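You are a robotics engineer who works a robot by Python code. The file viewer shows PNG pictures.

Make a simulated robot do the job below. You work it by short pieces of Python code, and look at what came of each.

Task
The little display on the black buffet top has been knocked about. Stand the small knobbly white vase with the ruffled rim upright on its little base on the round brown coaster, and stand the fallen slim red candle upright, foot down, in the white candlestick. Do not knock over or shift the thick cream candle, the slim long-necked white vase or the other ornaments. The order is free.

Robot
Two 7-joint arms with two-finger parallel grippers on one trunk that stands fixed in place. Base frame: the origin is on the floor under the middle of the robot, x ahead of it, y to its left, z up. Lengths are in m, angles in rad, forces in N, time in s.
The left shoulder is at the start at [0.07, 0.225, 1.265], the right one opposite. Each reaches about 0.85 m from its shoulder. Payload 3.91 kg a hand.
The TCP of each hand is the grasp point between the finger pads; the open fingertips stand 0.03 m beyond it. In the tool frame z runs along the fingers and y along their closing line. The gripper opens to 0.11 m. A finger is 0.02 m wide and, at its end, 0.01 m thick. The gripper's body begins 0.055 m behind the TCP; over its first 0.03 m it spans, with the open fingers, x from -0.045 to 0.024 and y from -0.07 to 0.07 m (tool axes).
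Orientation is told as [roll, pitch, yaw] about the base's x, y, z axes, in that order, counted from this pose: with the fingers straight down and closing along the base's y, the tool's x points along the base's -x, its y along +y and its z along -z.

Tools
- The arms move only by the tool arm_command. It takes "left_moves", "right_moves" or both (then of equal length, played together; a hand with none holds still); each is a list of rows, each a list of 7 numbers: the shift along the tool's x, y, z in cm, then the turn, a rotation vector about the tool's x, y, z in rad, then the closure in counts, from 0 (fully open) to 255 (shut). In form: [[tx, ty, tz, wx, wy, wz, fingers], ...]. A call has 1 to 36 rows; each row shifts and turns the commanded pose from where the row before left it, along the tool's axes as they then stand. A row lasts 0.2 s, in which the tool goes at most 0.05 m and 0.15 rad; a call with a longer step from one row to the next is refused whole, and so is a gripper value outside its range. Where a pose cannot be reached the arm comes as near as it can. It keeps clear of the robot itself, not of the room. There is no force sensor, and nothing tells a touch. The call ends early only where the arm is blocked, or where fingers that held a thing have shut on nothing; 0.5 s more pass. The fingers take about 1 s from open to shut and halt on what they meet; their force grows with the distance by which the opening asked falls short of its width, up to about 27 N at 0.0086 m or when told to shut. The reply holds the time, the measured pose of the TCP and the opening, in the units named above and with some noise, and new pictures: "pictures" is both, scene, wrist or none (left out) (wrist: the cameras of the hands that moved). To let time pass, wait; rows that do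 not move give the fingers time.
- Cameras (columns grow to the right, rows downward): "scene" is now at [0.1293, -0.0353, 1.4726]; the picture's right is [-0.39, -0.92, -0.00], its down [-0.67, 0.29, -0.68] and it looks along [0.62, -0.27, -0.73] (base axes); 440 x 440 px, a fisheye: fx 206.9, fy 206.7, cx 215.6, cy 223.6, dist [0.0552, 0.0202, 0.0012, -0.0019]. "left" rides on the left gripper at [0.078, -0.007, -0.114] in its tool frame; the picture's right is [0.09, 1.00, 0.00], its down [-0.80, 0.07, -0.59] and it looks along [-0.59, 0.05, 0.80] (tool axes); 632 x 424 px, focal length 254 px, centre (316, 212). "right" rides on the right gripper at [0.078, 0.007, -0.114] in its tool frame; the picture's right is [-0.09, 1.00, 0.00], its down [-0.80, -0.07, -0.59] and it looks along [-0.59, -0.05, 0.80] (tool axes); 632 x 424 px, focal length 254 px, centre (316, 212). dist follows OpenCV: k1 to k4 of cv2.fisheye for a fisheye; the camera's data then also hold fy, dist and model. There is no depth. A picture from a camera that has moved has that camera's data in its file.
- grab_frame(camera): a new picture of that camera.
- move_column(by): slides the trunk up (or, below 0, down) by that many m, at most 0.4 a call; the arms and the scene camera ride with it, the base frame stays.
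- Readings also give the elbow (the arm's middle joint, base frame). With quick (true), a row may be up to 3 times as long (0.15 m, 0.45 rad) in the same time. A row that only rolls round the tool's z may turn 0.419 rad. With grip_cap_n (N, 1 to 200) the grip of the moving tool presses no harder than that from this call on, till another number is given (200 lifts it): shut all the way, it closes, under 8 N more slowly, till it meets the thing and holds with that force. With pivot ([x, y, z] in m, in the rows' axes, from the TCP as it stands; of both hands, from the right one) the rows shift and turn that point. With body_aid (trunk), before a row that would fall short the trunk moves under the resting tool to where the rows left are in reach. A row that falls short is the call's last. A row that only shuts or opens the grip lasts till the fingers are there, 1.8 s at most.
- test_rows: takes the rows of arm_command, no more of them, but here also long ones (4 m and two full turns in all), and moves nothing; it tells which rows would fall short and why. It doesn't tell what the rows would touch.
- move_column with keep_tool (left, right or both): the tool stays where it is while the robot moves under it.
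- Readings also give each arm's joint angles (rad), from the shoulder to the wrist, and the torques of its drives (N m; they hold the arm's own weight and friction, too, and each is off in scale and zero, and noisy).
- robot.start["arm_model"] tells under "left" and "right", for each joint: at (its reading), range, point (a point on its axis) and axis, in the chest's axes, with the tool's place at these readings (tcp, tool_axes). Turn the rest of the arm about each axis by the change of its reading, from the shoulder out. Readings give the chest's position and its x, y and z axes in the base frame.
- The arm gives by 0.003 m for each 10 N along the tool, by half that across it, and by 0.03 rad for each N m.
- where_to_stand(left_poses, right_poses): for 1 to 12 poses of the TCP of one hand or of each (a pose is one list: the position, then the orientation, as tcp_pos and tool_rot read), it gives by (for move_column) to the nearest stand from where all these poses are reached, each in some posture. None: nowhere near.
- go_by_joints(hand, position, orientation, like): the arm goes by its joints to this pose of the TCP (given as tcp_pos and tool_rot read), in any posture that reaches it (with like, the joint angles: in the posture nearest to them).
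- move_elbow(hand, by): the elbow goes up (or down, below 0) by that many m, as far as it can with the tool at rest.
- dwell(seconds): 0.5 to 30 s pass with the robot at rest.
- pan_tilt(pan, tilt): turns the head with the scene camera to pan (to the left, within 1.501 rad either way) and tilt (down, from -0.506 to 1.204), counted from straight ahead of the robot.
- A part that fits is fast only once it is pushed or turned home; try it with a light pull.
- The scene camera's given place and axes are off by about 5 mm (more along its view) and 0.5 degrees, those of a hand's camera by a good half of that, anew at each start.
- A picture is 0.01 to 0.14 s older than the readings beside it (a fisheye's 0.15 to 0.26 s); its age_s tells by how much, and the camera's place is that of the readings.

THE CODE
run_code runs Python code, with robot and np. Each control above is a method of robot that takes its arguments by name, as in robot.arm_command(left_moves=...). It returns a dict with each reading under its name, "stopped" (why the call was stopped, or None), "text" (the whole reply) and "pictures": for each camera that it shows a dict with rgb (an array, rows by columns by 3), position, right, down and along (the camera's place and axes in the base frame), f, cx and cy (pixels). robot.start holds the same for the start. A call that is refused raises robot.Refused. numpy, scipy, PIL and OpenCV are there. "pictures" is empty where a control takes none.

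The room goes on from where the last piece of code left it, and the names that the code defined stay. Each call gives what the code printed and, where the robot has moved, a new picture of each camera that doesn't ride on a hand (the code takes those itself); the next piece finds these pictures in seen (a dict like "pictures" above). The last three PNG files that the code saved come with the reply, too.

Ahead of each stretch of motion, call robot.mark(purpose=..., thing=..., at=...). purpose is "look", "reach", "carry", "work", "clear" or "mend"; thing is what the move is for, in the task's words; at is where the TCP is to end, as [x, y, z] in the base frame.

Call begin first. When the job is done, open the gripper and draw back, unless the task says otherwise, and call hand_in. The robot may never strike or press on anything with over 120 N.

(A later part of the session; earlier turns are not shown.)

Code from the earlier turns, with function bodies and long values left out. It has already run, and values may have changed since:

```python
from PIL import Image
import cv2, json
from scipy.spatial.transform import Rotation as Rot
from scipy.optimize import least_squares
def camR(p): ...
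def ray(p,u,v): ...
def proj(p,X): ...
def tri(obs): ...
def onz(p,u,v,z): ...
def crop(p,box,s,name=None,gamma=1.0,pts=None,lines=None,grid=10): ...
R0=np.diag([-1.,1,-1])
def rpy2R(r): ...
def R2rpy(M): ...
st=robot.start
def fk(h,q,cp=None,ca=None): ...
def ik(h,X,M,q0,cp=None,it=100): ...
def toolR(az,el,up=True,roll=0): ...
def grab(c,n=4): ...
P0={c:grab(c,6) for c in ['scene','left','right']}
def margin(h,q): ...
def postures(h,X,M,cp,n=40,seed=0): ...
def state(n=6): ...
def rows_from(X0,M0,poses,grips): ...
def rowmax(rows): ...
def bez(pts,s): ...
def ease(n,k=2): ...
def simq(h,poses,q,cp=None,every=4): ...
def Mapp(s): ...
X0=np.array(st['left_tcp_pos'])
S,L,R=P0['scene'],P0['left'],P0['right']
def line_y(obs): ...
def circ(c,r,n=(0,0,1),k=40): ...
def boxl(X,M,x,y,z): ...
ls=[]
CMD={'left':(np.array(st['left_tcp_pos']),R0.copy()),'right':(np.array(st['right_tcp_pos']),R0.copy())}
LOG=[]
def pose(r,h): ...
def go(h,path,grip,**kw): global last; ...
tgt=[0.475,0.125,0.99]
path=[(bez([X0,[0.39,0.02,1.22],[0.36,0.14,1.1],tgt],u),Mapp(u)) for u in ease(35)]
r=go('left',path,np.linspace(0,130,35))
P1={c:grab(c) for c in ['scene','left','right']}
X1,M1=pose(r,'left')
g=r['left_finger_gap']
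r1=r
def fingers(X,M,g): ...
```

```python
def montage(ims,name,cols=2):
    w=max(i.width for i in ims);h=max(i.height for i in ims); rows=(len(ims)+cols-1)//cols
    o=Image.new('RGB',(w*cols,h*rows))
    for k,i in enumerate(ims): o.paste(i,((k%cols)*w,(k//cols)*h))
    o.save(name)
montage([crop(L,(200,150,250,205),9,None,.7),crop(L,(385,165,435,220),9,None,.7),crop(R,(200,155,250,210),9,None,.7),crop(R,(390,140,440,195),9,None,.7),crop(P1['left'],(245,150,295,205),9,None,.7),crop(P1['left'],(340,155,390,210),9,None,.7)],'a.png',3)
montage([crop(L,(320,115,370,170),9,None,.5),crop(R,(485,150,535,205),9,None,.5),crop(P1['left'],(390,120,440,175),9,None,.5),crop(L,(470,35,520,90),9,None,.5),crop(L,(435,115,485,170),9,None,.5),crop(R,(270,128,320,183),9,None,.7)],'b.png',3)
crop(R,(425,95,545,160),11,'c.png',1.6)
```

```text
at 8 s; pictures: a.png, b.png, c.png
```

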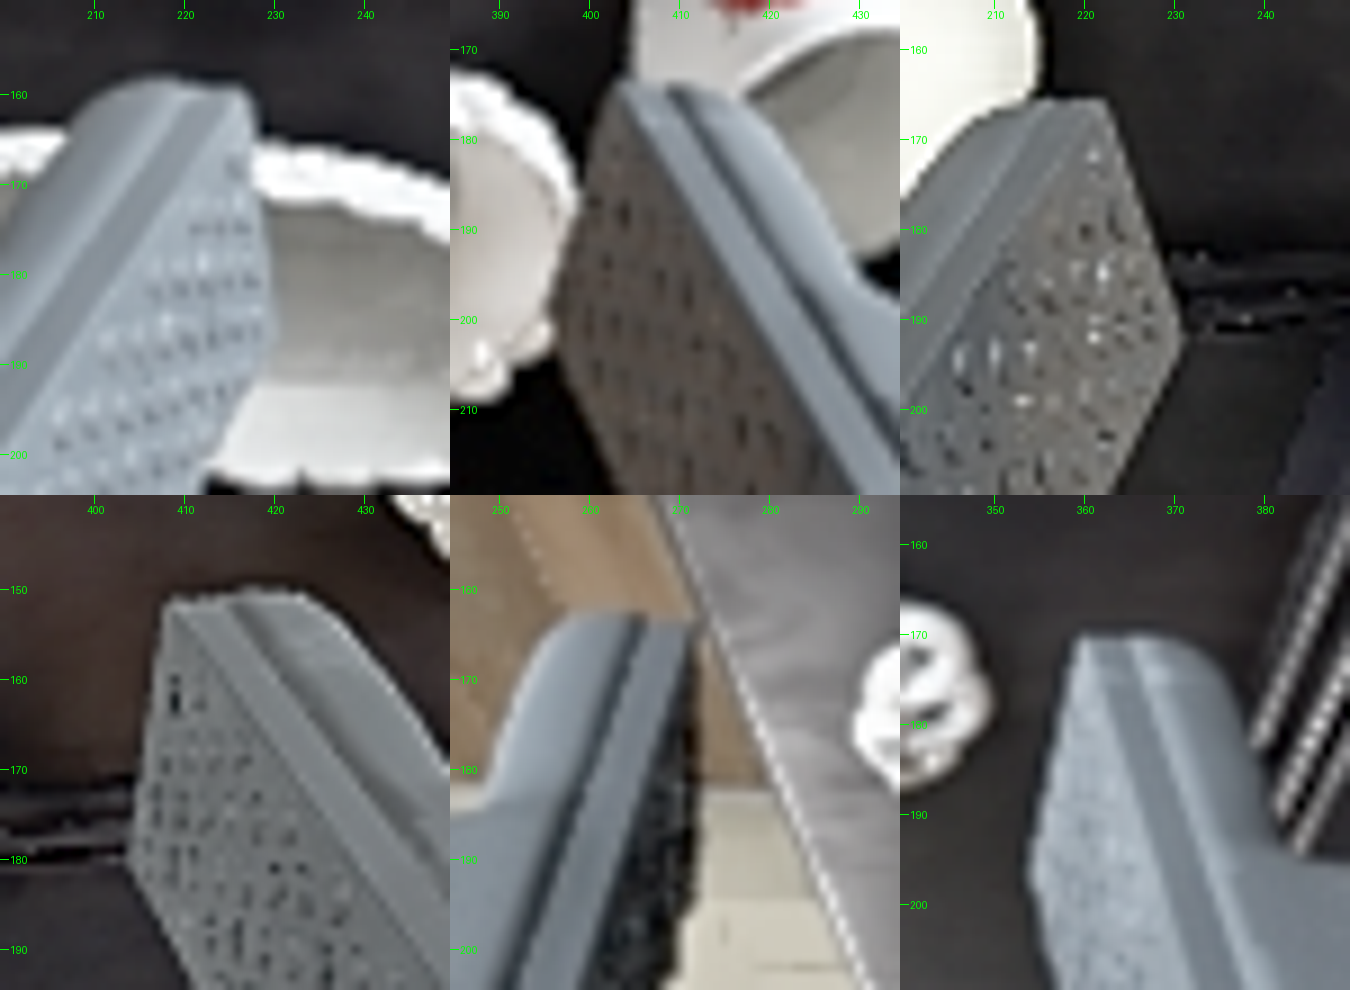

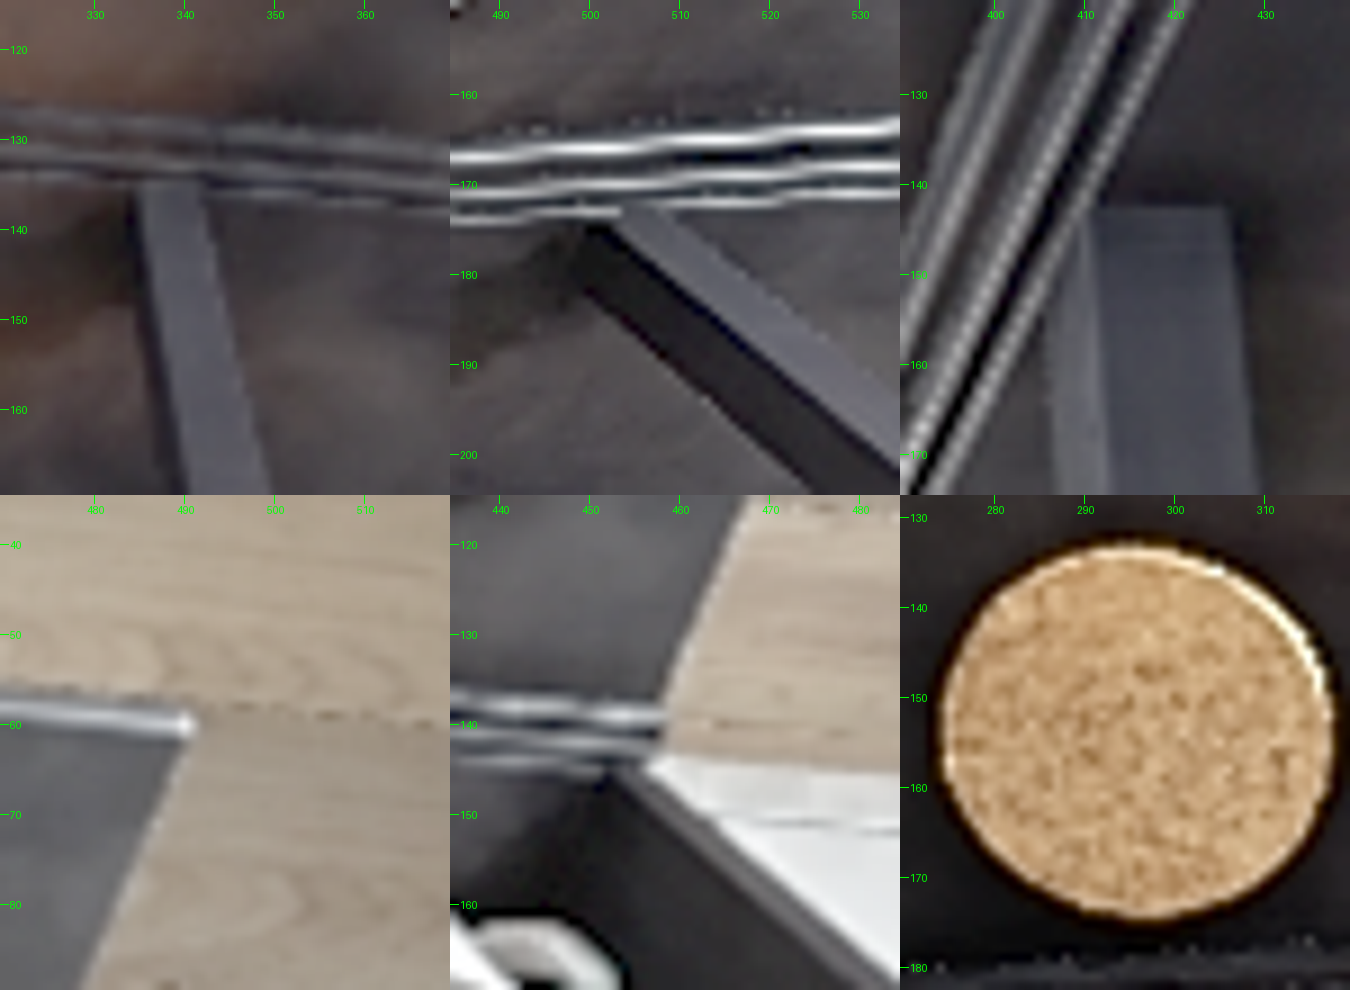

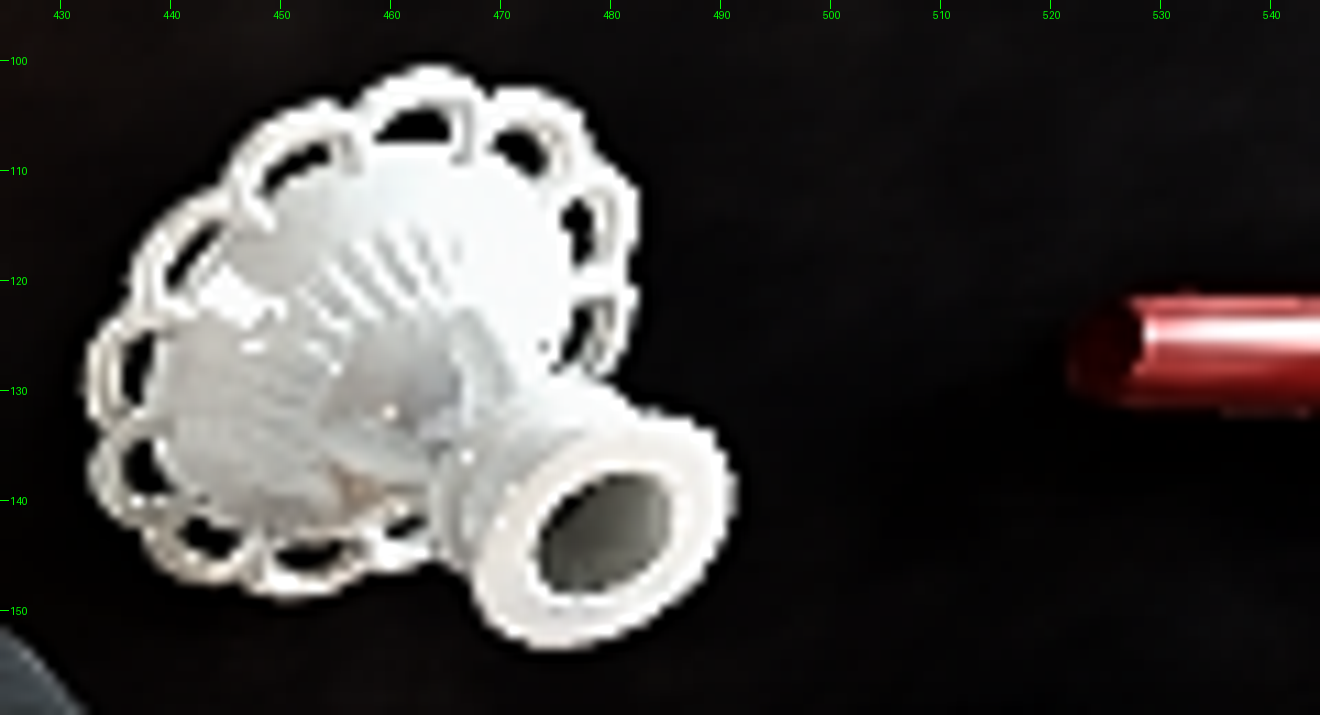

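```python
V={'S0':('scene',S,st),'L0':('left',L,st),'R0':('right',R,st),'L1':('left',P1['left'],r1)}
OBS={'sock':{'S0':(203.8,262),'L0':(284.9,86.9),'R0':(479.4,143),'L1':(316.7,230.3)},
'base':{'S0':(204.9,277),'L0':(288.9,78.3),'R0':(457.2,125.4),'L1':(319,175.6)},
'coaster':{'S0':(282.7,237.4),'L0':(133.3,82.2),'R0':(295.9,154.6),'L1':(334,231)},
'foot':{'S0':(166.2,286.5),'L0':(349.3,90),'R0':(525,126.5),'L1':(322.5,127.5)},
'wick':{'S0':(97.3,300),'L0':(449,111)},
'post':{'S0':(162.5,260),'L0':(341.8,134.3),'R0':(507.5,172),'L1':(410,142)},
'cornL':{'S0':(87,336),'L0':(490.5,60)},
'cornR':{'S0':(364,225),'R0':(85.5,121.5)},
'cream':{'S0':(331.3,205.8),'R0':(179,180.3)},
'slim':{'S0':(374,188),'R0':(30.5,186)}}
SIG={'foot':1.0,'post':.8,'base':.7,'cornL':.8,'cornR':.8,'slim':.8,'cream':.7}
FING={'left':[((1,-1),.11,(226.7,159.5)),((-1,-1),.11,(230.5,187)),((1,1),.11,(403,173.5)),((-1,1),.11,(395.3,200)),((1,-1),.054,(271.5,163.3)),((-1,-1),.054,(272.5,190.5)),((1,1),.054,(359.3,170)),((-1,1),.054,(353.7,197))],
'right':[((1,-1),.11,(222,165.5)),((-1,-1),.11,(231,192.5)),((1,1),.11,(407.7,151.3)),((-1,1),.11,(403.5,179.7))]}
NOM={}
for h,p in(('left',L),('right',R)):
    X,M=pose(st,h); NOM[h]=dict(p,position=M.T@(p['position']-X),right=M.T@p['right'],down=M.T@p['down'],along=M.T@p['along']); print(NOM[h]['position'],NOM[h]['along'],NOM[h]['right'])
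print(M1.T@(P1['left']['position']-X1),M1.T@P1['left']['along'],M1.T@P1['left']['right'])
def adj(p,e):
    C=camR(p); C2=C@cv2.Rodrigues(np.array(e[3:6],float))[0]
    return dict(p,position=p['position']+C@e[:3],right=C2[:,0],down=C2[:,1],along=C2[:,2])
def bundle(verbose=True):
    global CAL,PT,VC
    cams=['scene','left','right'];vs=list(V);ns=list(OBS)
    x0=np.r_[np.zeros(18+6*len(vs)),np.concatenate([tri([(V[v][1],*uv) for v,uv in OBS[n].items()])[0] for n in ns]),.01,.03]
    def un(x):
        cal={c:x[6*i:6*i+6] for i,c in enumerate(cams)}
        vc={v:adj(V[v][1],cal[V[v][0]]+x[18+6*i:24+6*i]) for i,v in enumerate(vs)}
        o=18+6*len(vs); pt={n:x[o+3*i:o+3*i+3] for i,n in enumerate(ns)}
        return cal,vc,pt
    def f(x):
        cal,vc,pt=un(x);res=[]
        res+=list(cal['scene']/[.005,.005,.008,.009,.009,.009])
        for h in['left','right']:
            res+=list(cal[h]/[.003,.003,.004,.005,.005,.005]); pn=adj(NOM[h],cal[h])
            for (a,b),g,uv in FING[h]: res+=list((proj(pn,[a*x[-2],b*g/2,x[-1]])[0]-uv)/1.2)
        for i in range(len(vs)): res+=list(x[18+6*i:24+6*i]/([.0005]*3+[.002]*3))
        for n in ns:
            for v,uv in OBS[n].items(): res+=list((proj(vc[v],pt[n])[0]-uv)/SIG.get(n,.4))
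        res+=list((pt['sock']-pt['base'])[:2]/.0005)+[(x[-2]-.01)/.001,(x[-1]-.03)/.001]
        return np.array(res)
    o=least_squares(f,x0,x_scale=0.001,loss='soft_l1',f_scale=2); CAL,VC,PT=un(o.x)
    sd=np.sqrt(np.diag(np.linalg.inv(o.jac.T@o.jac)))
    print('cost',o.cost,'finger',o.x[-2:])
    for c in cams: print(c,CAL[c])
    for i,n in enumerate(ns): print(n,PT[n],'sd',(1000*sd[18+6*len(vs)+3*i:][:3]).round(1),{v:(proj(VC[v],PT[n])[0]-uv).round(1).tolist() for v,uv in OBS[n].items()} if verbose else '')
bundle()
```

```text
[ 0.0791 -0.0066 -0.1134] [-0.5929  0.053   0.8036] [ 0.0888  0.996  -0.0001]
[ 0.0774  0.0078 -0.1132] [-0.5917 -0.0529  0.8045] [-0.0884  0.996   0.0005]
[ 0.0773 -0.0079 -0.1132] [-0.5924  0.053   0.8039] [ 0.0883  0.996  -0.0006]
cost 19.294385387861098 finger [0.0098 0.03  ]
scene [-0.0013 -0.0011 -0.0059  0.0022 -0.0005  0.0012]
left [ 0.     -0.0004 -0.0011  0.0057 -0.      0.0044]
right [ 0.0003  0.0008  0.0056 -0.0039 -0.001  -0.0016]
sock [ 0.4576 -0.1343  0.934 ] sd [1.  1.4 1.5] {'S0': [0.0, -0.2], 'L0': [0.1, 0.0], 'R0': [0.1, -0.0], 'L1': [-0.2, -0.1]}
base [ 0.4574 -0.1342  0.8373] sd [1.1 1.5 2. ] {'S0': [0.2, -0.3], 'L0': [0.2, 0.4], 'R0': [-0.7, 0.3], 'L1': [-0.0, 0.1]}
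coaster [ 0.4921 -0.4868  0.8402] sd [1.8 2.1 2.8] {'S0': [0.2, 0.0], 'L0': [-0.3, -0.3], 'R0': [0.4, -0.1], 'L1': [1.2, -0.1]}
foot [0.4678 0.0055 0.8458] sd [1.3 1.9 2. ] {'S0': [-0.8, 0.1], 'L0': [0.5, -0.1], 'R0': [-0.6, -0.3], 'L1': [0.1, 0.3]}
wick [0.4922 0.2451 0.8568] sd [3.1 4.7 8.3] {'S0': [0.1, 0.0], 'L0': [0.1, 0.0]}
post [ 0.5696 -0.0017  0.8593] sd [1.3 1.9 1.9] {'S0': [-3.2, 0.4], 'L0': [-0.8, 1.0], 'R0': [-0.1, 0.1], 'L1': [-0.6, -0.1]}
cornL [0.3851 0.3048 0.8371] sd [ 2.6  7.2 11.4] {'S0': [0.3, 0.0], 'L0': [0.2, 0.1]}
cornR [ 0.3791 -0.9244  0.8385] sd [ 5.5 18.5 18.8] {'S0': [-0.2, -0.1], 'R0': [-0.0, -0.1]}
cream [ 0.4791 -0.712   0.9477] sd [ 6.   7.9 10.7] {'S0': [0.2, 0.3], 'R0': [0.1, 0.2]}
slim [ 0.4147 -0.8729  1.0525] sd [ 8.8 23.9 17. ] {'S0': [-0.0, -0.0], 'R0': [-0.0, -0.0]}
at 8 s; pictures: none, as the robot has not moved
```

```python
from scipy.ndimage import map_coordinates
for h,sg in(('left',-1),('right',1)):
    NOM[h].update(position=np.array([.078,sg*.007,-.1136]),along=np.array([-.5923,-sg*.053,.804]),right=np.array([-sg*.0888,.996,0]))
    NOM[h]['down']=np.cross(NOM[h]['along'],NOM[h]['right'])
def tool_from_cam(h,p):
    M=camR(p)@camR(NOM[h]).T; return p['position']-M@NOM[h]['position'],M
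del OBS['post']['S0']; bundle(False)
def red_edges(p,A,B,n=25,t0=.05,t1=.95,rad=.011):
    a=p['rgb'].astype(float); red=(a[...,0]-(a[...,1]+a[...,2])/2)/(a[...,0]+25)
    out=[]
    for t in np.linspace(t0,t1,n):
        Xc=A+(B-A)*t; dep=(Xc-p['position'])@p['along']
        if dep<.02: continue
        c=proj(p,Xc)[0]; d=proj(p,Xc+(B-A)*.01)[0]-c; d/=np.linalg.norm(d); nn=np.array([-d[1],d[0]])
        w=rad*p['f']/dep
        if not(3<c[0]<628 and 3<c[1]<236): continue
        for sg in(-1,1):
            ss=np.arange(0,w*1.5+5,.1); uv=c+np.outer(ss*sg,nn); val=map_coordinates(red,[uv[:,1],uv[:,0]],order=1)
            hi=val.max(); lo=np.median(val[-15:])
            if hi-lo<.2: continue
            k=np.nonzero(val>(hi+lo)/2)[0][-1]; out.append(uv[k])
    return out
def fit_candle(views,A,B,Lc=None):
    E=[(p,uv,ray(p,*uv)) for p,t0,t1 in views for uv in red_edges(p,A,B,25,t0,t1)]
    def f(x):
        a=np.array([x[0],A[1],x[1]]);b=np.array([x[2],B[1],x[3]]);Ln=np.linalg.norm(b-a);u=(b-a)/Ln;res=[]
        for p,uv,(o,d) in E:
            n=np.cross(u,d);n/=np.linalg.norm(n); s,t=np.linalg.lstsq(np.c_[u,-d],o-a,rcond=None)[0]
            res.append((abs((o-a)@n)-(x[4]+x[5]*s/Ln+x[6]*(s/Ln)**2))/t*p['f'])
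        return np.array(res)
    o=least_squares(f,[A[0],A[2],B[0],B[2],.011,-.004,0],x_scale=.001,loss='soft_l1',f_scale=.5)
    print(len(E),o.x,'rms',o.fun.std()); return o.x
cA=PT['foot'].copy(); cB=onz(VC['L0'],446,110.6,.841)
print(cA,cB)
x=fit_candle([(VC['L0'],.05,.93),(VC['R0'],.08,.8),(VC['L1'],.05,.9)],cA,cB)
x=fit_candle([(VC['L0'],.05,.93),(VC['L1'],.05,.9)],cA,cB)
print(tool_from_cam('left',P1['left'])[0],X1)
```

```text
cost 13.699793400734148 finger [0.0098 0.0299]
scene [-0.0014 -0.0011 -0.0047  0.0023 -0.0004  0.0016]
left [ 0.0006 -0.0015 -0.0015  0.0037 -0.0004  0.0041]
right [ 0.0011  0.0009  0.0061 -0.0039 -0.0008 -0.0019]
sock [ 0.4578 -0.1339  0.934 ] sd [1.  1.4 1.5] 
base [ 0.4576 -0.1338  0.8373] sd [1.1 1.5 2. ] 
coaster [ 0.4921 -0.486   0.841 ] sd [1.8 2.1 2.8] 
foot [0.4681 0.0059 0.8455] sd [1.2 1.9 2. ] 
wick [0.4918 0.2441 0.8588] sd [3.1 4.8 8.6] 
post [ 0.5698 -0.0003  0.8593] sd [1.3 1.8 1.9] 
cornL [0.3852 0.3035 0.8393] sd [ 2.6  7.3 11.7] 
cornR [ 0.3799 -0.9242  0.8377] sd [ 5.5 18.6 18.9] 
cream [ 0.4794 -0.711   0.9479] sd [ 6.   7.9 10.6] 
slim [ 0.4156 -0.8731  1.0515] sd [ 8.8 23.9 17.1] 
[0.4681 0.0059 0.8455] [0.4954 0.2459 0.841 ]
130 [ 0.4659  0.8518  0.4951  0.8393  0.0128 -0.0055  0.0027] rms 0.5891172836928957
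80 [ 0.4673  0.8315  0.4957  0.8387  0.0126 -0.0023 -0.0004] rms 0.6782677151484274
[0.4729 0.1274 0.9903] [0.4738 0.1281 0.9902]
at 8 s; pictures: none, as the robot has not moved
```

```python
def line(h,X1,M1,n,via=(),k=2):
    X0,M0=CMD[h]; w=Rot.from_matrix(M1@M0.T).as_rotvec()
    return [(bez([X0,*via,X1],u),Rot.from_rotvec(w*u).as_matrix()@M0) for u in ease(n,k)]
def sync(h,p):
    X,M=tool_from_cam(h,p); print('sync',(1000*(X-CMD[h][0])).round(1),Rot.from_matrix(M@CMD[h][1].T).as_rotvec().round(4)); CMD[h]=(X,M)
sync('left',P1['left'])
Mg=toolR(-96.5,55,False)
r=go('left',line('left',[0.4805,0.117,0.888],Mg,6),140); r2=r
P2={c:grab(c) for c in ['scene','left']}
print(tool_from_cam('left',P2['left']))
p=adj(P2['left'],CAL['left'])
crop(p,(180,0,450,250),5,'a.png',0.7,grid=10,pts=[PT['foot'],PT['base'],PT['post']],lines=[circ(PT['foot'],.011,cB-cA),[cA,cA+(cB-cA)*.75]])
crop(P2['scene'],(0,150,250,380),5,'b.png',0.5,grid=20)
```

```text
sync [-2.1  2.4  0.3] [ 0.0008  0.0007 -0.0033]
rows (6, np.float64(2.58), np.float64(0.003))
t 9.6 stopped None tcp [0.4802 0.1159 0.8883] err mm [-0.3 -1.1  0.3] rot err [-0.001 -0.002  0.004] gap 0.0499
q [1.555, 0.792, -2.066, 1.639, -0.635, 0.401, 0.805] tau [12.19, 0.57, 7.93, 0.56, 1.28, 0.26, -0.16] elbow [0.2956, 0.4269, 1.2535] chest [0.0042, -0.0012, 1.265]
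(array([0.4814, 0.1158, 0.8888]), array([[ 0.0916,  0.9938, -0.0627],
       [ 0.8145, -0.111 , -0.5695],
       [-0.5729,  0.0011, -0.8196]]))
at 10 s; pictures: scene, a.png, b.png
```

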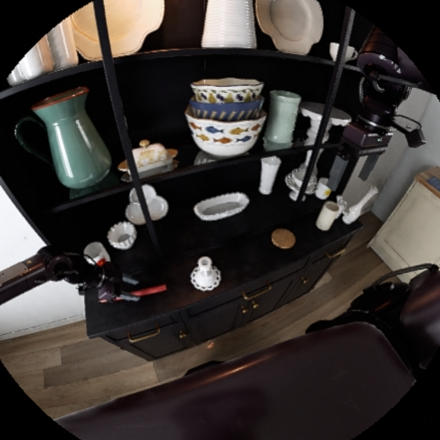

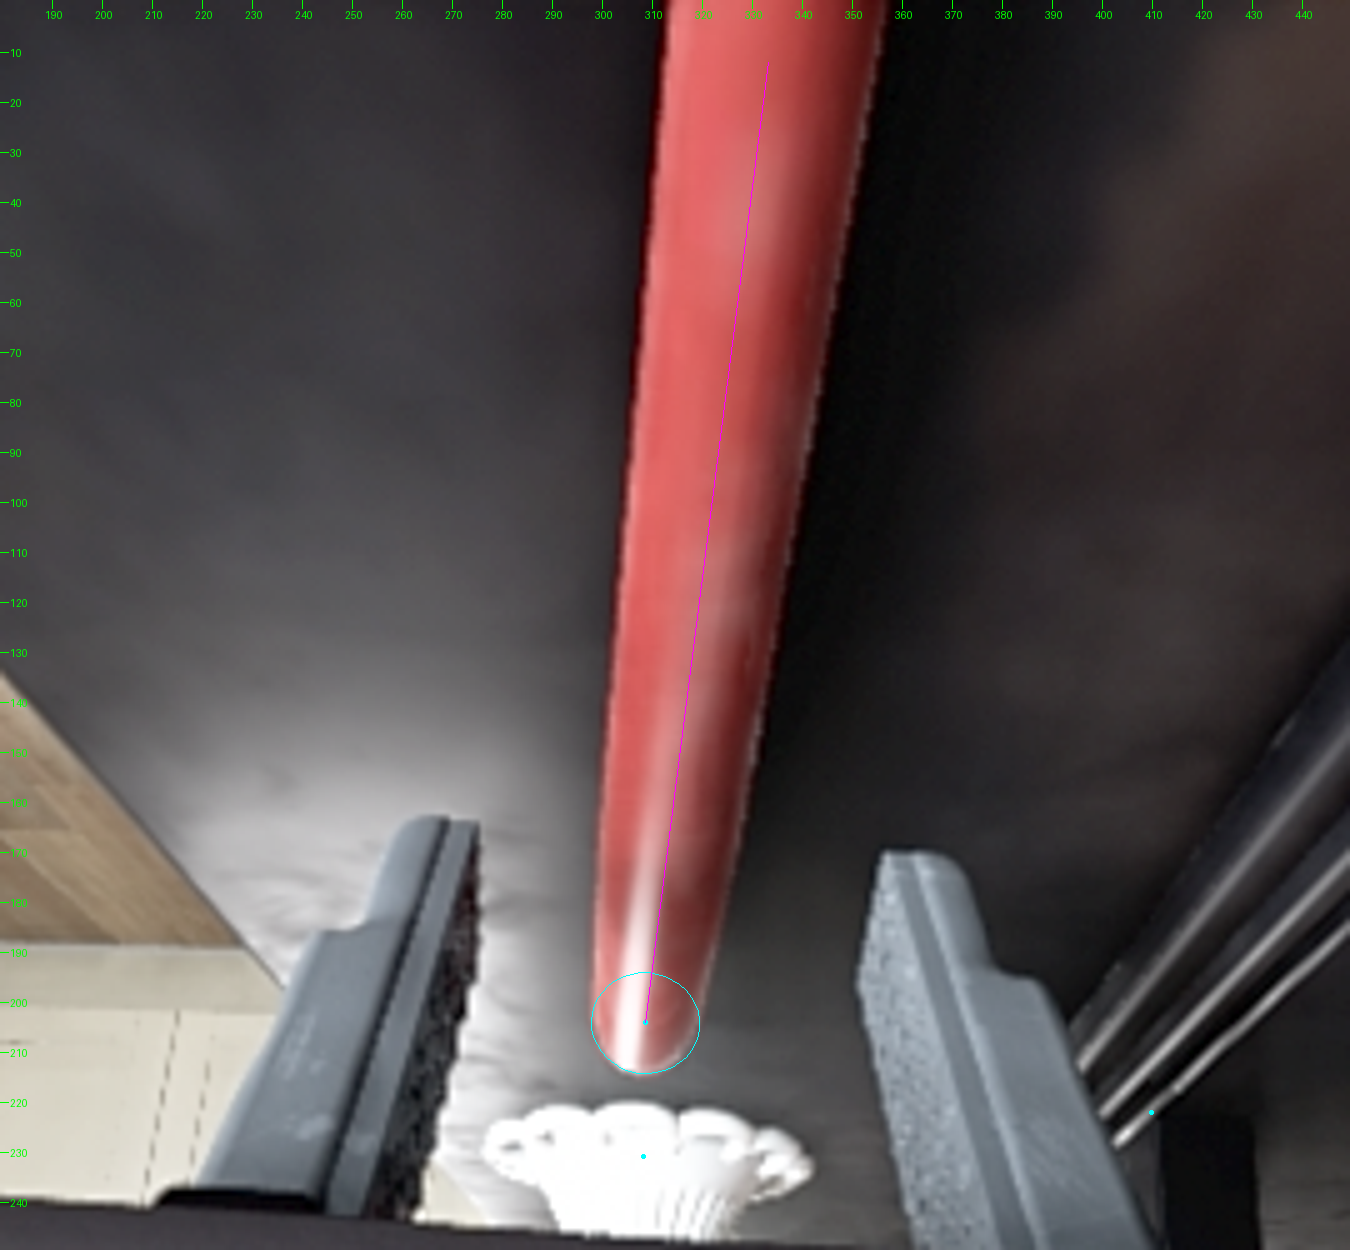

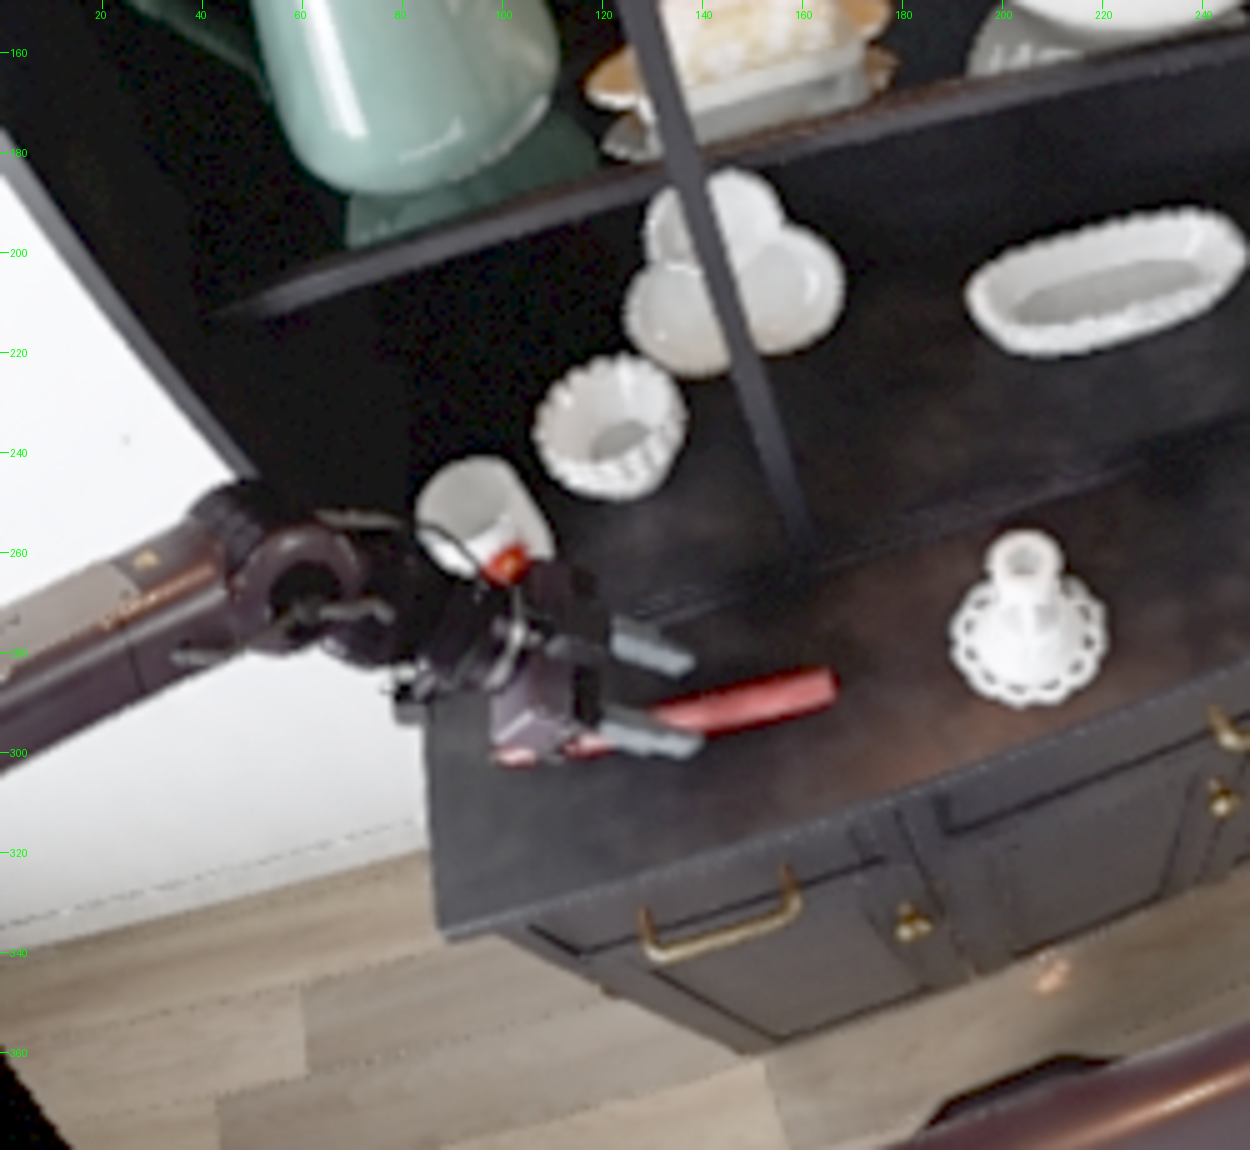

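```python
V['L2']=('left',P2['left'],r2); OBS['foot']['L2']=(308.7,204); OBS['base']['L2']=(309,230.3); OBS['post']['L2']=(411,222)
bundle(False)
path=line('left',[0.4795,0.118,0.8658],Mg,3,k=1)
r=go('left',path+[path[-1]],[140,140,140,255]); r3=r
P3={c:grab(c) for c in ['scene','left']}
print(tool_from_cam('left',P3['left']))
p=adj(P3['left'],CAL['left'])
crop(p,(180,0,450,260),5,'a.png',0.7,grid=10,lines=[circ(PT['foot'],.011,cB-cA),[cA,cA+(cB-cA)*.75]])
```

```text
cost 14.225811993037759 finger [0.0098 0.0299]
scene [-0.0015 -0.0012 -0.0047  0.0024 -0.0004  0.0017]
left [ 0.0007 -0.0016 -0.0015  0.0035 -0.0007  0.0043]
right [ 0.0011  0.0009  0.0061 -0.0042 -0.0008 -0.0018]
sock [ 0.4581 -0.1339  0.9338] sd [0.9 1.4 1.3] 
base [ 0.458  -0.1338  0.8368] sd [0.9 1.4 1.5] 
coaster [ 0.4924 -0.4861  0.8408] sd [1.8 1.9 2.6] 
foot [0.4682 0.006  0.8456] sd [0.9 1.9 1.5] 
wick [0.4923 0.2444 0.8585] sd [3.1 4.8 8.6] 
post [ 0.5703 -0.0002  0.8593] sd [1.  1.8 1.4] 
cornL [0.3856 0.3038 0.8388] sd [ 2.5  7.3 11.7] 
cornR [ 0.3801 -0.9244  0.8375] sd [ 5.6 18.4 18.8] 
cream [ 0.4796 -0.7112  0.9477] sd [ 6.   7.8 10.6] 
slim [ 0.4157 -0.8734  1.0513] sd [ 8.8 23.8 17. ] 
rows (4, np.float64(1.11), np.float64(0.0))
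t 11.3 stopped None tcp [0.4789 0.1176 0.8671] err mm [-0.6 -0.4  1.3] rot err [-0.004  0.003  0.002] gap 0.0173
q [1.506, 0.773, -2.072, 1.593, -0.607, 0.398, 0.778] tau [11.83, 0.43, 7.35, 0.41, 0.81, 0.2, -0.11] elbow [0.2963, 0.4219, 1.2413] chest [0.004, -0.0013, 1.265]
(array([0.4786, 0.1175, 0.867 ]), array([[ 0.0901,  0.9938, -0.0647],
       [ 0.814 , -0.1109, -0.5702],
       [-0.5738, -0.0013, -0.819 ]]))
at 11 s; pictures: scene, a.png
```

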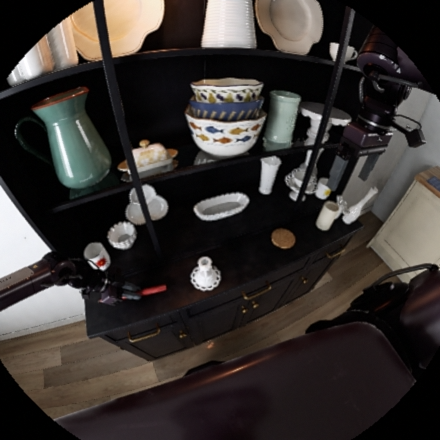

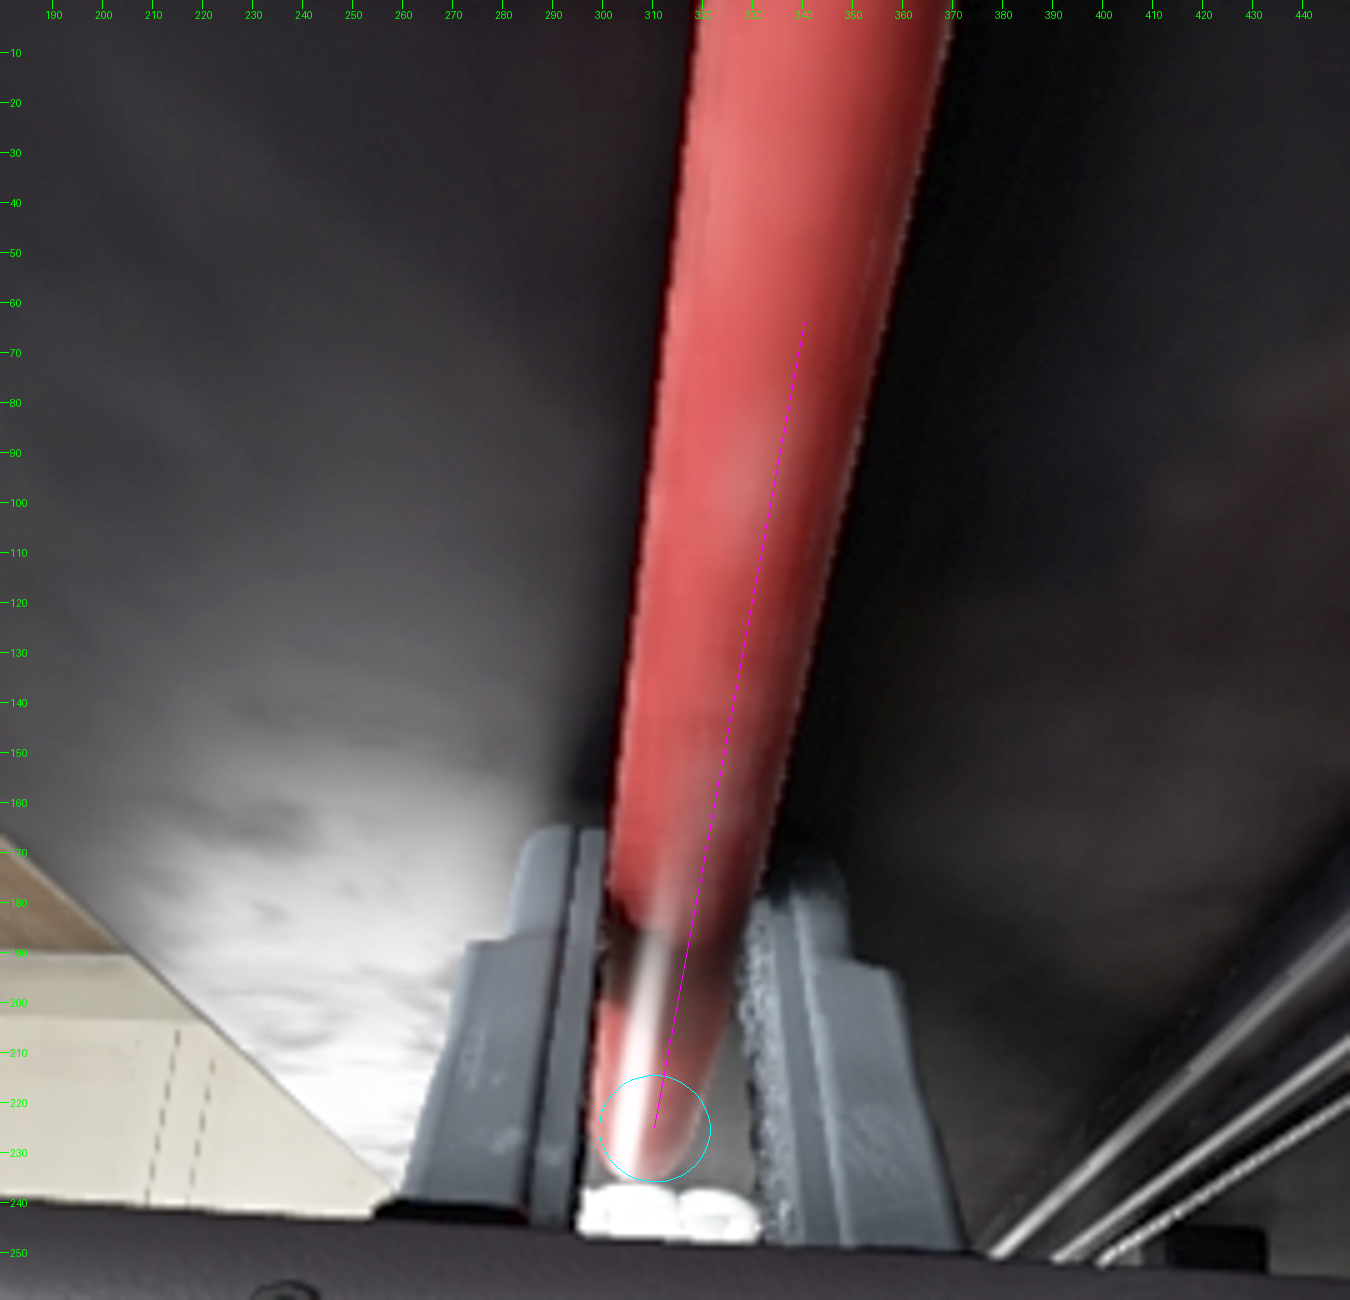

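```python
def best_pose(h,r,p):
    Xa,Ma=pose(r,h);Xb,Mb=tool_from_cam(h,p); return (Xa+Xb)/2,Rot.from_matrix([Ma,Mb]).mean().as_matrix()
X3,M3=best_pose('left',r3,P3['left'])
footT=M3.T@(np.array([.4663,.006,.8456])-X3)
axT=M3.T@np.array([.1132,.9936,-.0225]); axT[1]=0; axT/=np.linalg.norm(axT)
print(footT,axT,np.degrees(np.arctan2(-axT[2],axT[0])))
pn=adj(NOM['left'],CAL['left']); print(proj(pn,footT),proj(pn,footT+axT*.198))
el=np.degrees(np.arctan2(-axT[2],axT[0]))
Mf=toolR(-70,el,True); print(Mf@axT)
sock=PT['sock'].copy()
Xf=sock+[0,0,.015]-Mf@footT; print(Xf)
Xs,Ms=CMD['left']; w=Rot.from_matrix(Mf@Ms.T).as_rotvec(); print(w,np.linalg.norm(w))
def sstep(u,a,b,k=.15):
    t=np.linspace(0,1,201); v=np.minimum(1,np.minimum(t,1-t)/k); c=np.cumsum(v);c/=c[-1]; return np.interp((u-a)/(b-a),t,c)
N=30
cpath=[(bez([Xs,[.47,.115,1.0],[.39,.03,1.05],[.33,-.14,1.08],[.39,-.14,1.075],Xf],u),Rot.from_rotvec(w*sstep(u,.04,.87)).as_matrix()@Ms) for u in ease(N)]
rows=rows_from(Xs,Ms,cpath,255); print(rowmax(rows))
for i,(X,M) in enumerate(cpath):
    print(i,'tcp',X.round(3),'foot',(X+M@footT).round(3),'tip',(X+M@(footT+axT*.25)).round(3),'cam',(X+M@[.095,0,-.11]).round(3),'sockpx',proj(pn,M.T@(sock-X))[0].round())
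simq('left',cpath,r3['left_joint angles'])
print(robot.test_rows(left_moves=rows)['text'])
```

```text
[-0.0794  0.0001  0.0821] [ 0.8306  0.     -0.5569] 33.839225423812074
[[308.5483 224.7882]] [[342.0121   5.2694]]
[-0.  0.  1.]
[ 0.45   -0.1113  1.0606]
[ 0.2398 -2.026  -1.946 ] 2.819362063543595
(30, np.float64(2.16), np.float64(0.143))
0 tcp [0.479 0.118 0.874] foot [0.466 0.006 0.852] tip [0.495 0.255 0.847] cam [0.495 0.258 0.909] sockpx [306. 308.]
1 tcp [0.477 0.116 0.889] foot [0.464 0.005 0.867] tip [0.493 0.253 0.862] cam [0.493 0.256 0.924] sockpx [308. 297.]
2 tcp [0.473 0.113 0.91 ] foot [0.459 0.002 0.888] tip [0.491 0.249 0.883] cam [0.49  0.253 0.946] sockpx [314. 282.]
3 tcp [0.467 0.107 0.929] foot [ 0.45  -0.003  0.906] tip [0.492 0.243 0.904] cam [0.489 0.246 0.966] sockpx [325. 269.]
4 tcp [0.461 0.1   0.946] foot [ 0.438 -0.009  0.921] tip [0.496 0.234 0.925] cam [0.489 0.236 0.987] sockpx [340. 257.]
5 tcp [0.454 0.09  0.962] foot [ 0.423 -0.016  0.933] tip [0.503 0.221 0.946] cam [0.49  0.223 1.007] sockpx [357. 243.]
6 tcp [0.446 0.079 0.976] foot [ 0.408 -0.023  0.942] tip [0.509 0.204 0.968] cam [0.49  0.208 1.027] sockpx [371. 227.]
7 tcp [0.438 0.067 0.99 ] foot [ 0.394 -0.031  0.95 ] tip [0.514 0.185 0.99 ] cam [0.489 0.19  1.047] sockpx [382. 209.]
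8 tcp [0.429 0.053 1.001] foot [ 0.381 -0.039  0.956] tip [0.516 0.163 1.011] cam [0.486 0.171 1.066] sockpx [388. 189.]
9 tcp [0.421 0.039 1.012] foot [ 0.369 -0.048  0.96 ] tip [0.517 0.14  1.033] cam [0.482 0.149 1.084] sockpx [390. 168.]
10 tcp [0.413 0.024 1.022] foot [ 0.358 -0.057  0.963] tip [0.515 0.115 1.053] cam [0.477 0.127 1.101] sockpx [386. 147.]
11 tcp [0.406 0.008 1.03 ] foot [ 0.349 -0.067  0.965] tip [0.513 0.088 1.074] cam [0.471 0.104 1.118] sockpx [376. 127.]
12 tcp [ 0.399 -0.007  1.038] foot [ 0.343 -0.076  0.966] tip [0.508 0.061 1.093] cam [0.464 0.081 1.133] sockpx [361. 111.]
13 tcp [ 0.393 -0.023  1.044] foot [ 0.338 -0.085  0.966] tip [0.502 0.034 1.112] cam [0.456 0.058 1.147] sockpx [342.  99.]
14 tcp [ 0.388 -0.038  1.05 ] foot [ 0.336 -0.094  0.965] tip [0.495 0.008 1.129] cam [0.448 0.036 1.16 ] sockpx [320.  94.]
15 tcp [ 0.385 -0.053  1.055] foot [ 0.336 -0.102  0.965] tip [ 0.486 -0.018  1.145] cam [0.44  0.014 1.172] sockpx [297.  95.]
16 tcp [ 0.382 -0.066  1.059] foot [ 0.338 -0.11   0.963] tip [ 0.477 -0.043  1.16 ] cam [ 0.431 -0.006  1.182] sockpx [276. 103.]
17 tcp [ 0.381 -0.079  1.063] foot [ 0.343 -0.118  0.962] tip [ 0.466 -0.065  1.173] cam [ 0.422 -0.025  1.191] sockpx [259. 117.]
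18 tcp [ 0.381 -0.09   1.065] foot [ 0.35  -0.124  0.961] tip [ 0.456 -0.086  1.184] cam [ 0.414 -0.041  1.198] sockpx [246. 134.]
19 tcp [ 0.382 -0.1    1.067] foot [ 0.359 -0.13   0.96 ] tip [ 0.445 -0.104  1.193] cam [ 0.406 -0.056  1.204] sockpx [240. 154.]
20 tcp [ 0.385 -0.108  1.069] foot [ 0.37  -0.135  0.959] tip [ 0.434 -0.119  1.2  ] cam [ 0.399 -0.067  1.207] sockpx [239. 175.]
21 tcp [ 0.39  -0.114  1.069] foot [ 0.383 -0.139  0.958] tip [ 0.423 -0.131  1.205] cam [ 0.393 -0.076  1.21 ] sockpx [244. 195.]
22 tcp [ 0.395 -0.119  1.07 ] foot [ 0.396 -0.142  0.958] tip [ 0.416 -0.139  1.207] cam [ 0.39  -0.082  1.21 ] sockpx [252. 210.]
23 tcp [ 0.402 -0.122  1.069] foot [ 0.408 -0.144  0.957] tip [ 0.414 -0.144  1.207] cam [ 0.392 -0.085  1.21 ] sockpx [261. 220.]
24 tcp [ 0.41  -0.123  1.068] foot [ 0.418 -0.145  0.957] tip [ 0.419 -0.145  1.207] cam [ 0.397 -0.086  1.208] sockpx [269. 226.]
25 tcp [ 0.419 -0.122  1.067] foot [ 0.427 -0.144  0.955] tip [ 0.427 -0.144  1.205] cam [ 0.406 -0.086  1.207] sockpx [277. 228.]
26 tcp [ 0.429 -0.12   1.065] foot [ 0.437 -0.142  0.953] tip [ 0.437 -0.142  1.203] cam [ 0.416 -0.083  1.205] sockpx [286. 229.]
27 tcp [ 0.439 -0.116  1.063] foot [ 0.447 -0.139  0.951] tip [ 0.447 -0.139  1.201] cam [ 0.426 -0.08   1.203] sockpx [297. 230.]
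28 tcp [ 0.446 -0.113  1.061] foot [ 0.455 -0.136  0.95 ] tip [ 0.455 -0.136  1.2  ] cam [ 0.433 -0.077  1.202] sockpx [304. 229.]
29 tcp [ 0.45  -0.111  1.061] foot [ 0.458 -0.134  0.949] tip [ 0.458 -0.134  1.199] cam [ 0.437 -0.075  1.201] sockpx [308. 229.]
3 [ 1.64  0.84 -2.04  1.76 -0.69  0.37  0.8 ] err 0.0000 elb [0.29 0.44 1.27] w [0.46 0.24 1.15] [0.48 0.21 1.09] cam [0.49 0.25 0.97]
7 [ 1.81  0.85 -2.04  2.03 -0.7   0.16  0.54] err 0.0000 elb [0.28 0.44 1.31] w [0.41 0.2  1.21] [0.42 0.17 1.15] cam [0.49 0.19 1.05]
11 [ 1.9   0.75 -2.02  2.22 -0.65 -0.07  0.25] err 0.0000 elb [0.29 0.42 1.33] w [0.36 0.15 1.25] [0.37 0.11 1.19] cam [0.47 0.1  1.12]
15 [ 1.94  0.59 -2.    2.28 -0.56 -0.27 -0.12] err 0.0000 elb [0.32 0.38 1.35] w [0.33 0.11 1.25] [0.33 0.06 1.2 ] cam [0.44 0.01 1.17]
19 [ 1.95  0.47 -2.04  2.25 -0.37 -0.37 -0.67] err 0.0000 elb [0.33 0.35 1.36] w [0.32 0.08 1.24] [0.32 0.03 1.19] cam [ 0.41 -0.06  1.2 ]
23 [ 1.95  0.43 -2.13  2.15 -0.15 -0.3  -1.22] err 0.0000 elb [0.33 0.34 1.36] w [0.35 0.08 1.22] [0.35 0.03 1.18] cam [ 0.39 -0.09  1.21]
27 [ 1.93  0.44 -2.16  2.04 -0.11 -0.2  -1.31] err 0.0000 elb [0.34 0.34 1.35] w [0.38 0.09 1.21] [0.39 0.03 1.17] cam [ 0.43 -0.08  1.2 ]
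29 [ 1.92  0.45 -2.17  2.02 -0.1  -0.17 -1.33] err 0.0000 elb [0.33 0.34 1.35] w [0.39 0.1  1.21] [0.4  0.04 1.17] cam [ 0.44 -0.08  1.2 ]
every row is in reach
at 11 s; pictures: scene
```

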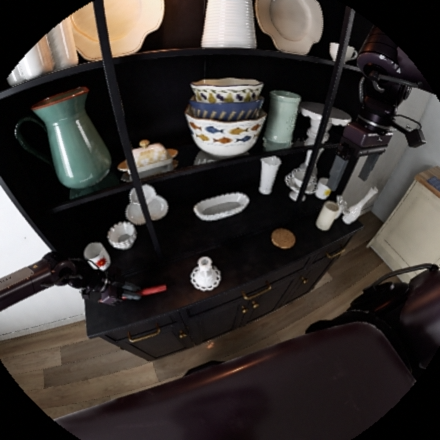

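```python
robot.mark(purpose='carry',thing='slim red candle',at=[0.45,-0.111,1.02])
r=go('left',cpath[:22],255); r4=r
P4={c:grab(c) for c in ['scene','left','right']}
X4,M4=best_pose('left',r4,P4['left'])
def candle_lines(X,M):
    f=X+M@footT;a=M@axT
    return [circ(f,.011,a),circ(f+a*.198,.0066,a),[f+a*s for s in np.linspace(0,.25,8)],circ(sock,.012)]
crop(adj(P4['left'],CAL['left']),(180,0,450,260),5,'a.png',1,lines=candle_lines(X4,M4))
crop(adj(P4['scene'],CAL['scene']),(100,170,260,320),8,'b.png',.7,lines=candle_lines(X4,M4))
crop(adj(P4['right'],CAL['right']),(400,70,632,270),6,'c.png',.7,lines=candle_lines(X4,M4))
```

```text
rows (22, np.float64(2.16), np.float64(0.143))
t 16.7 stopped None tcp [ 0.39   -0.1144  1.0709] err mm [ 0.3 -0.1  1.5] rot err [ 0.001 -0.001  0.006] gap 0.0173
q [1.974, 0.443, -2.094, 2.218, -0.248, -0.361, -0.974] tau [10.63, 1.71, 7.99, -0.76, 2.38, -0.22, -0.16] elbow [0.3312, 0.3371, 1.3618] chest [0.004, -0.0016, 1.264]
at 17 s; pictures: scene, a.png, b.png, c.png
```

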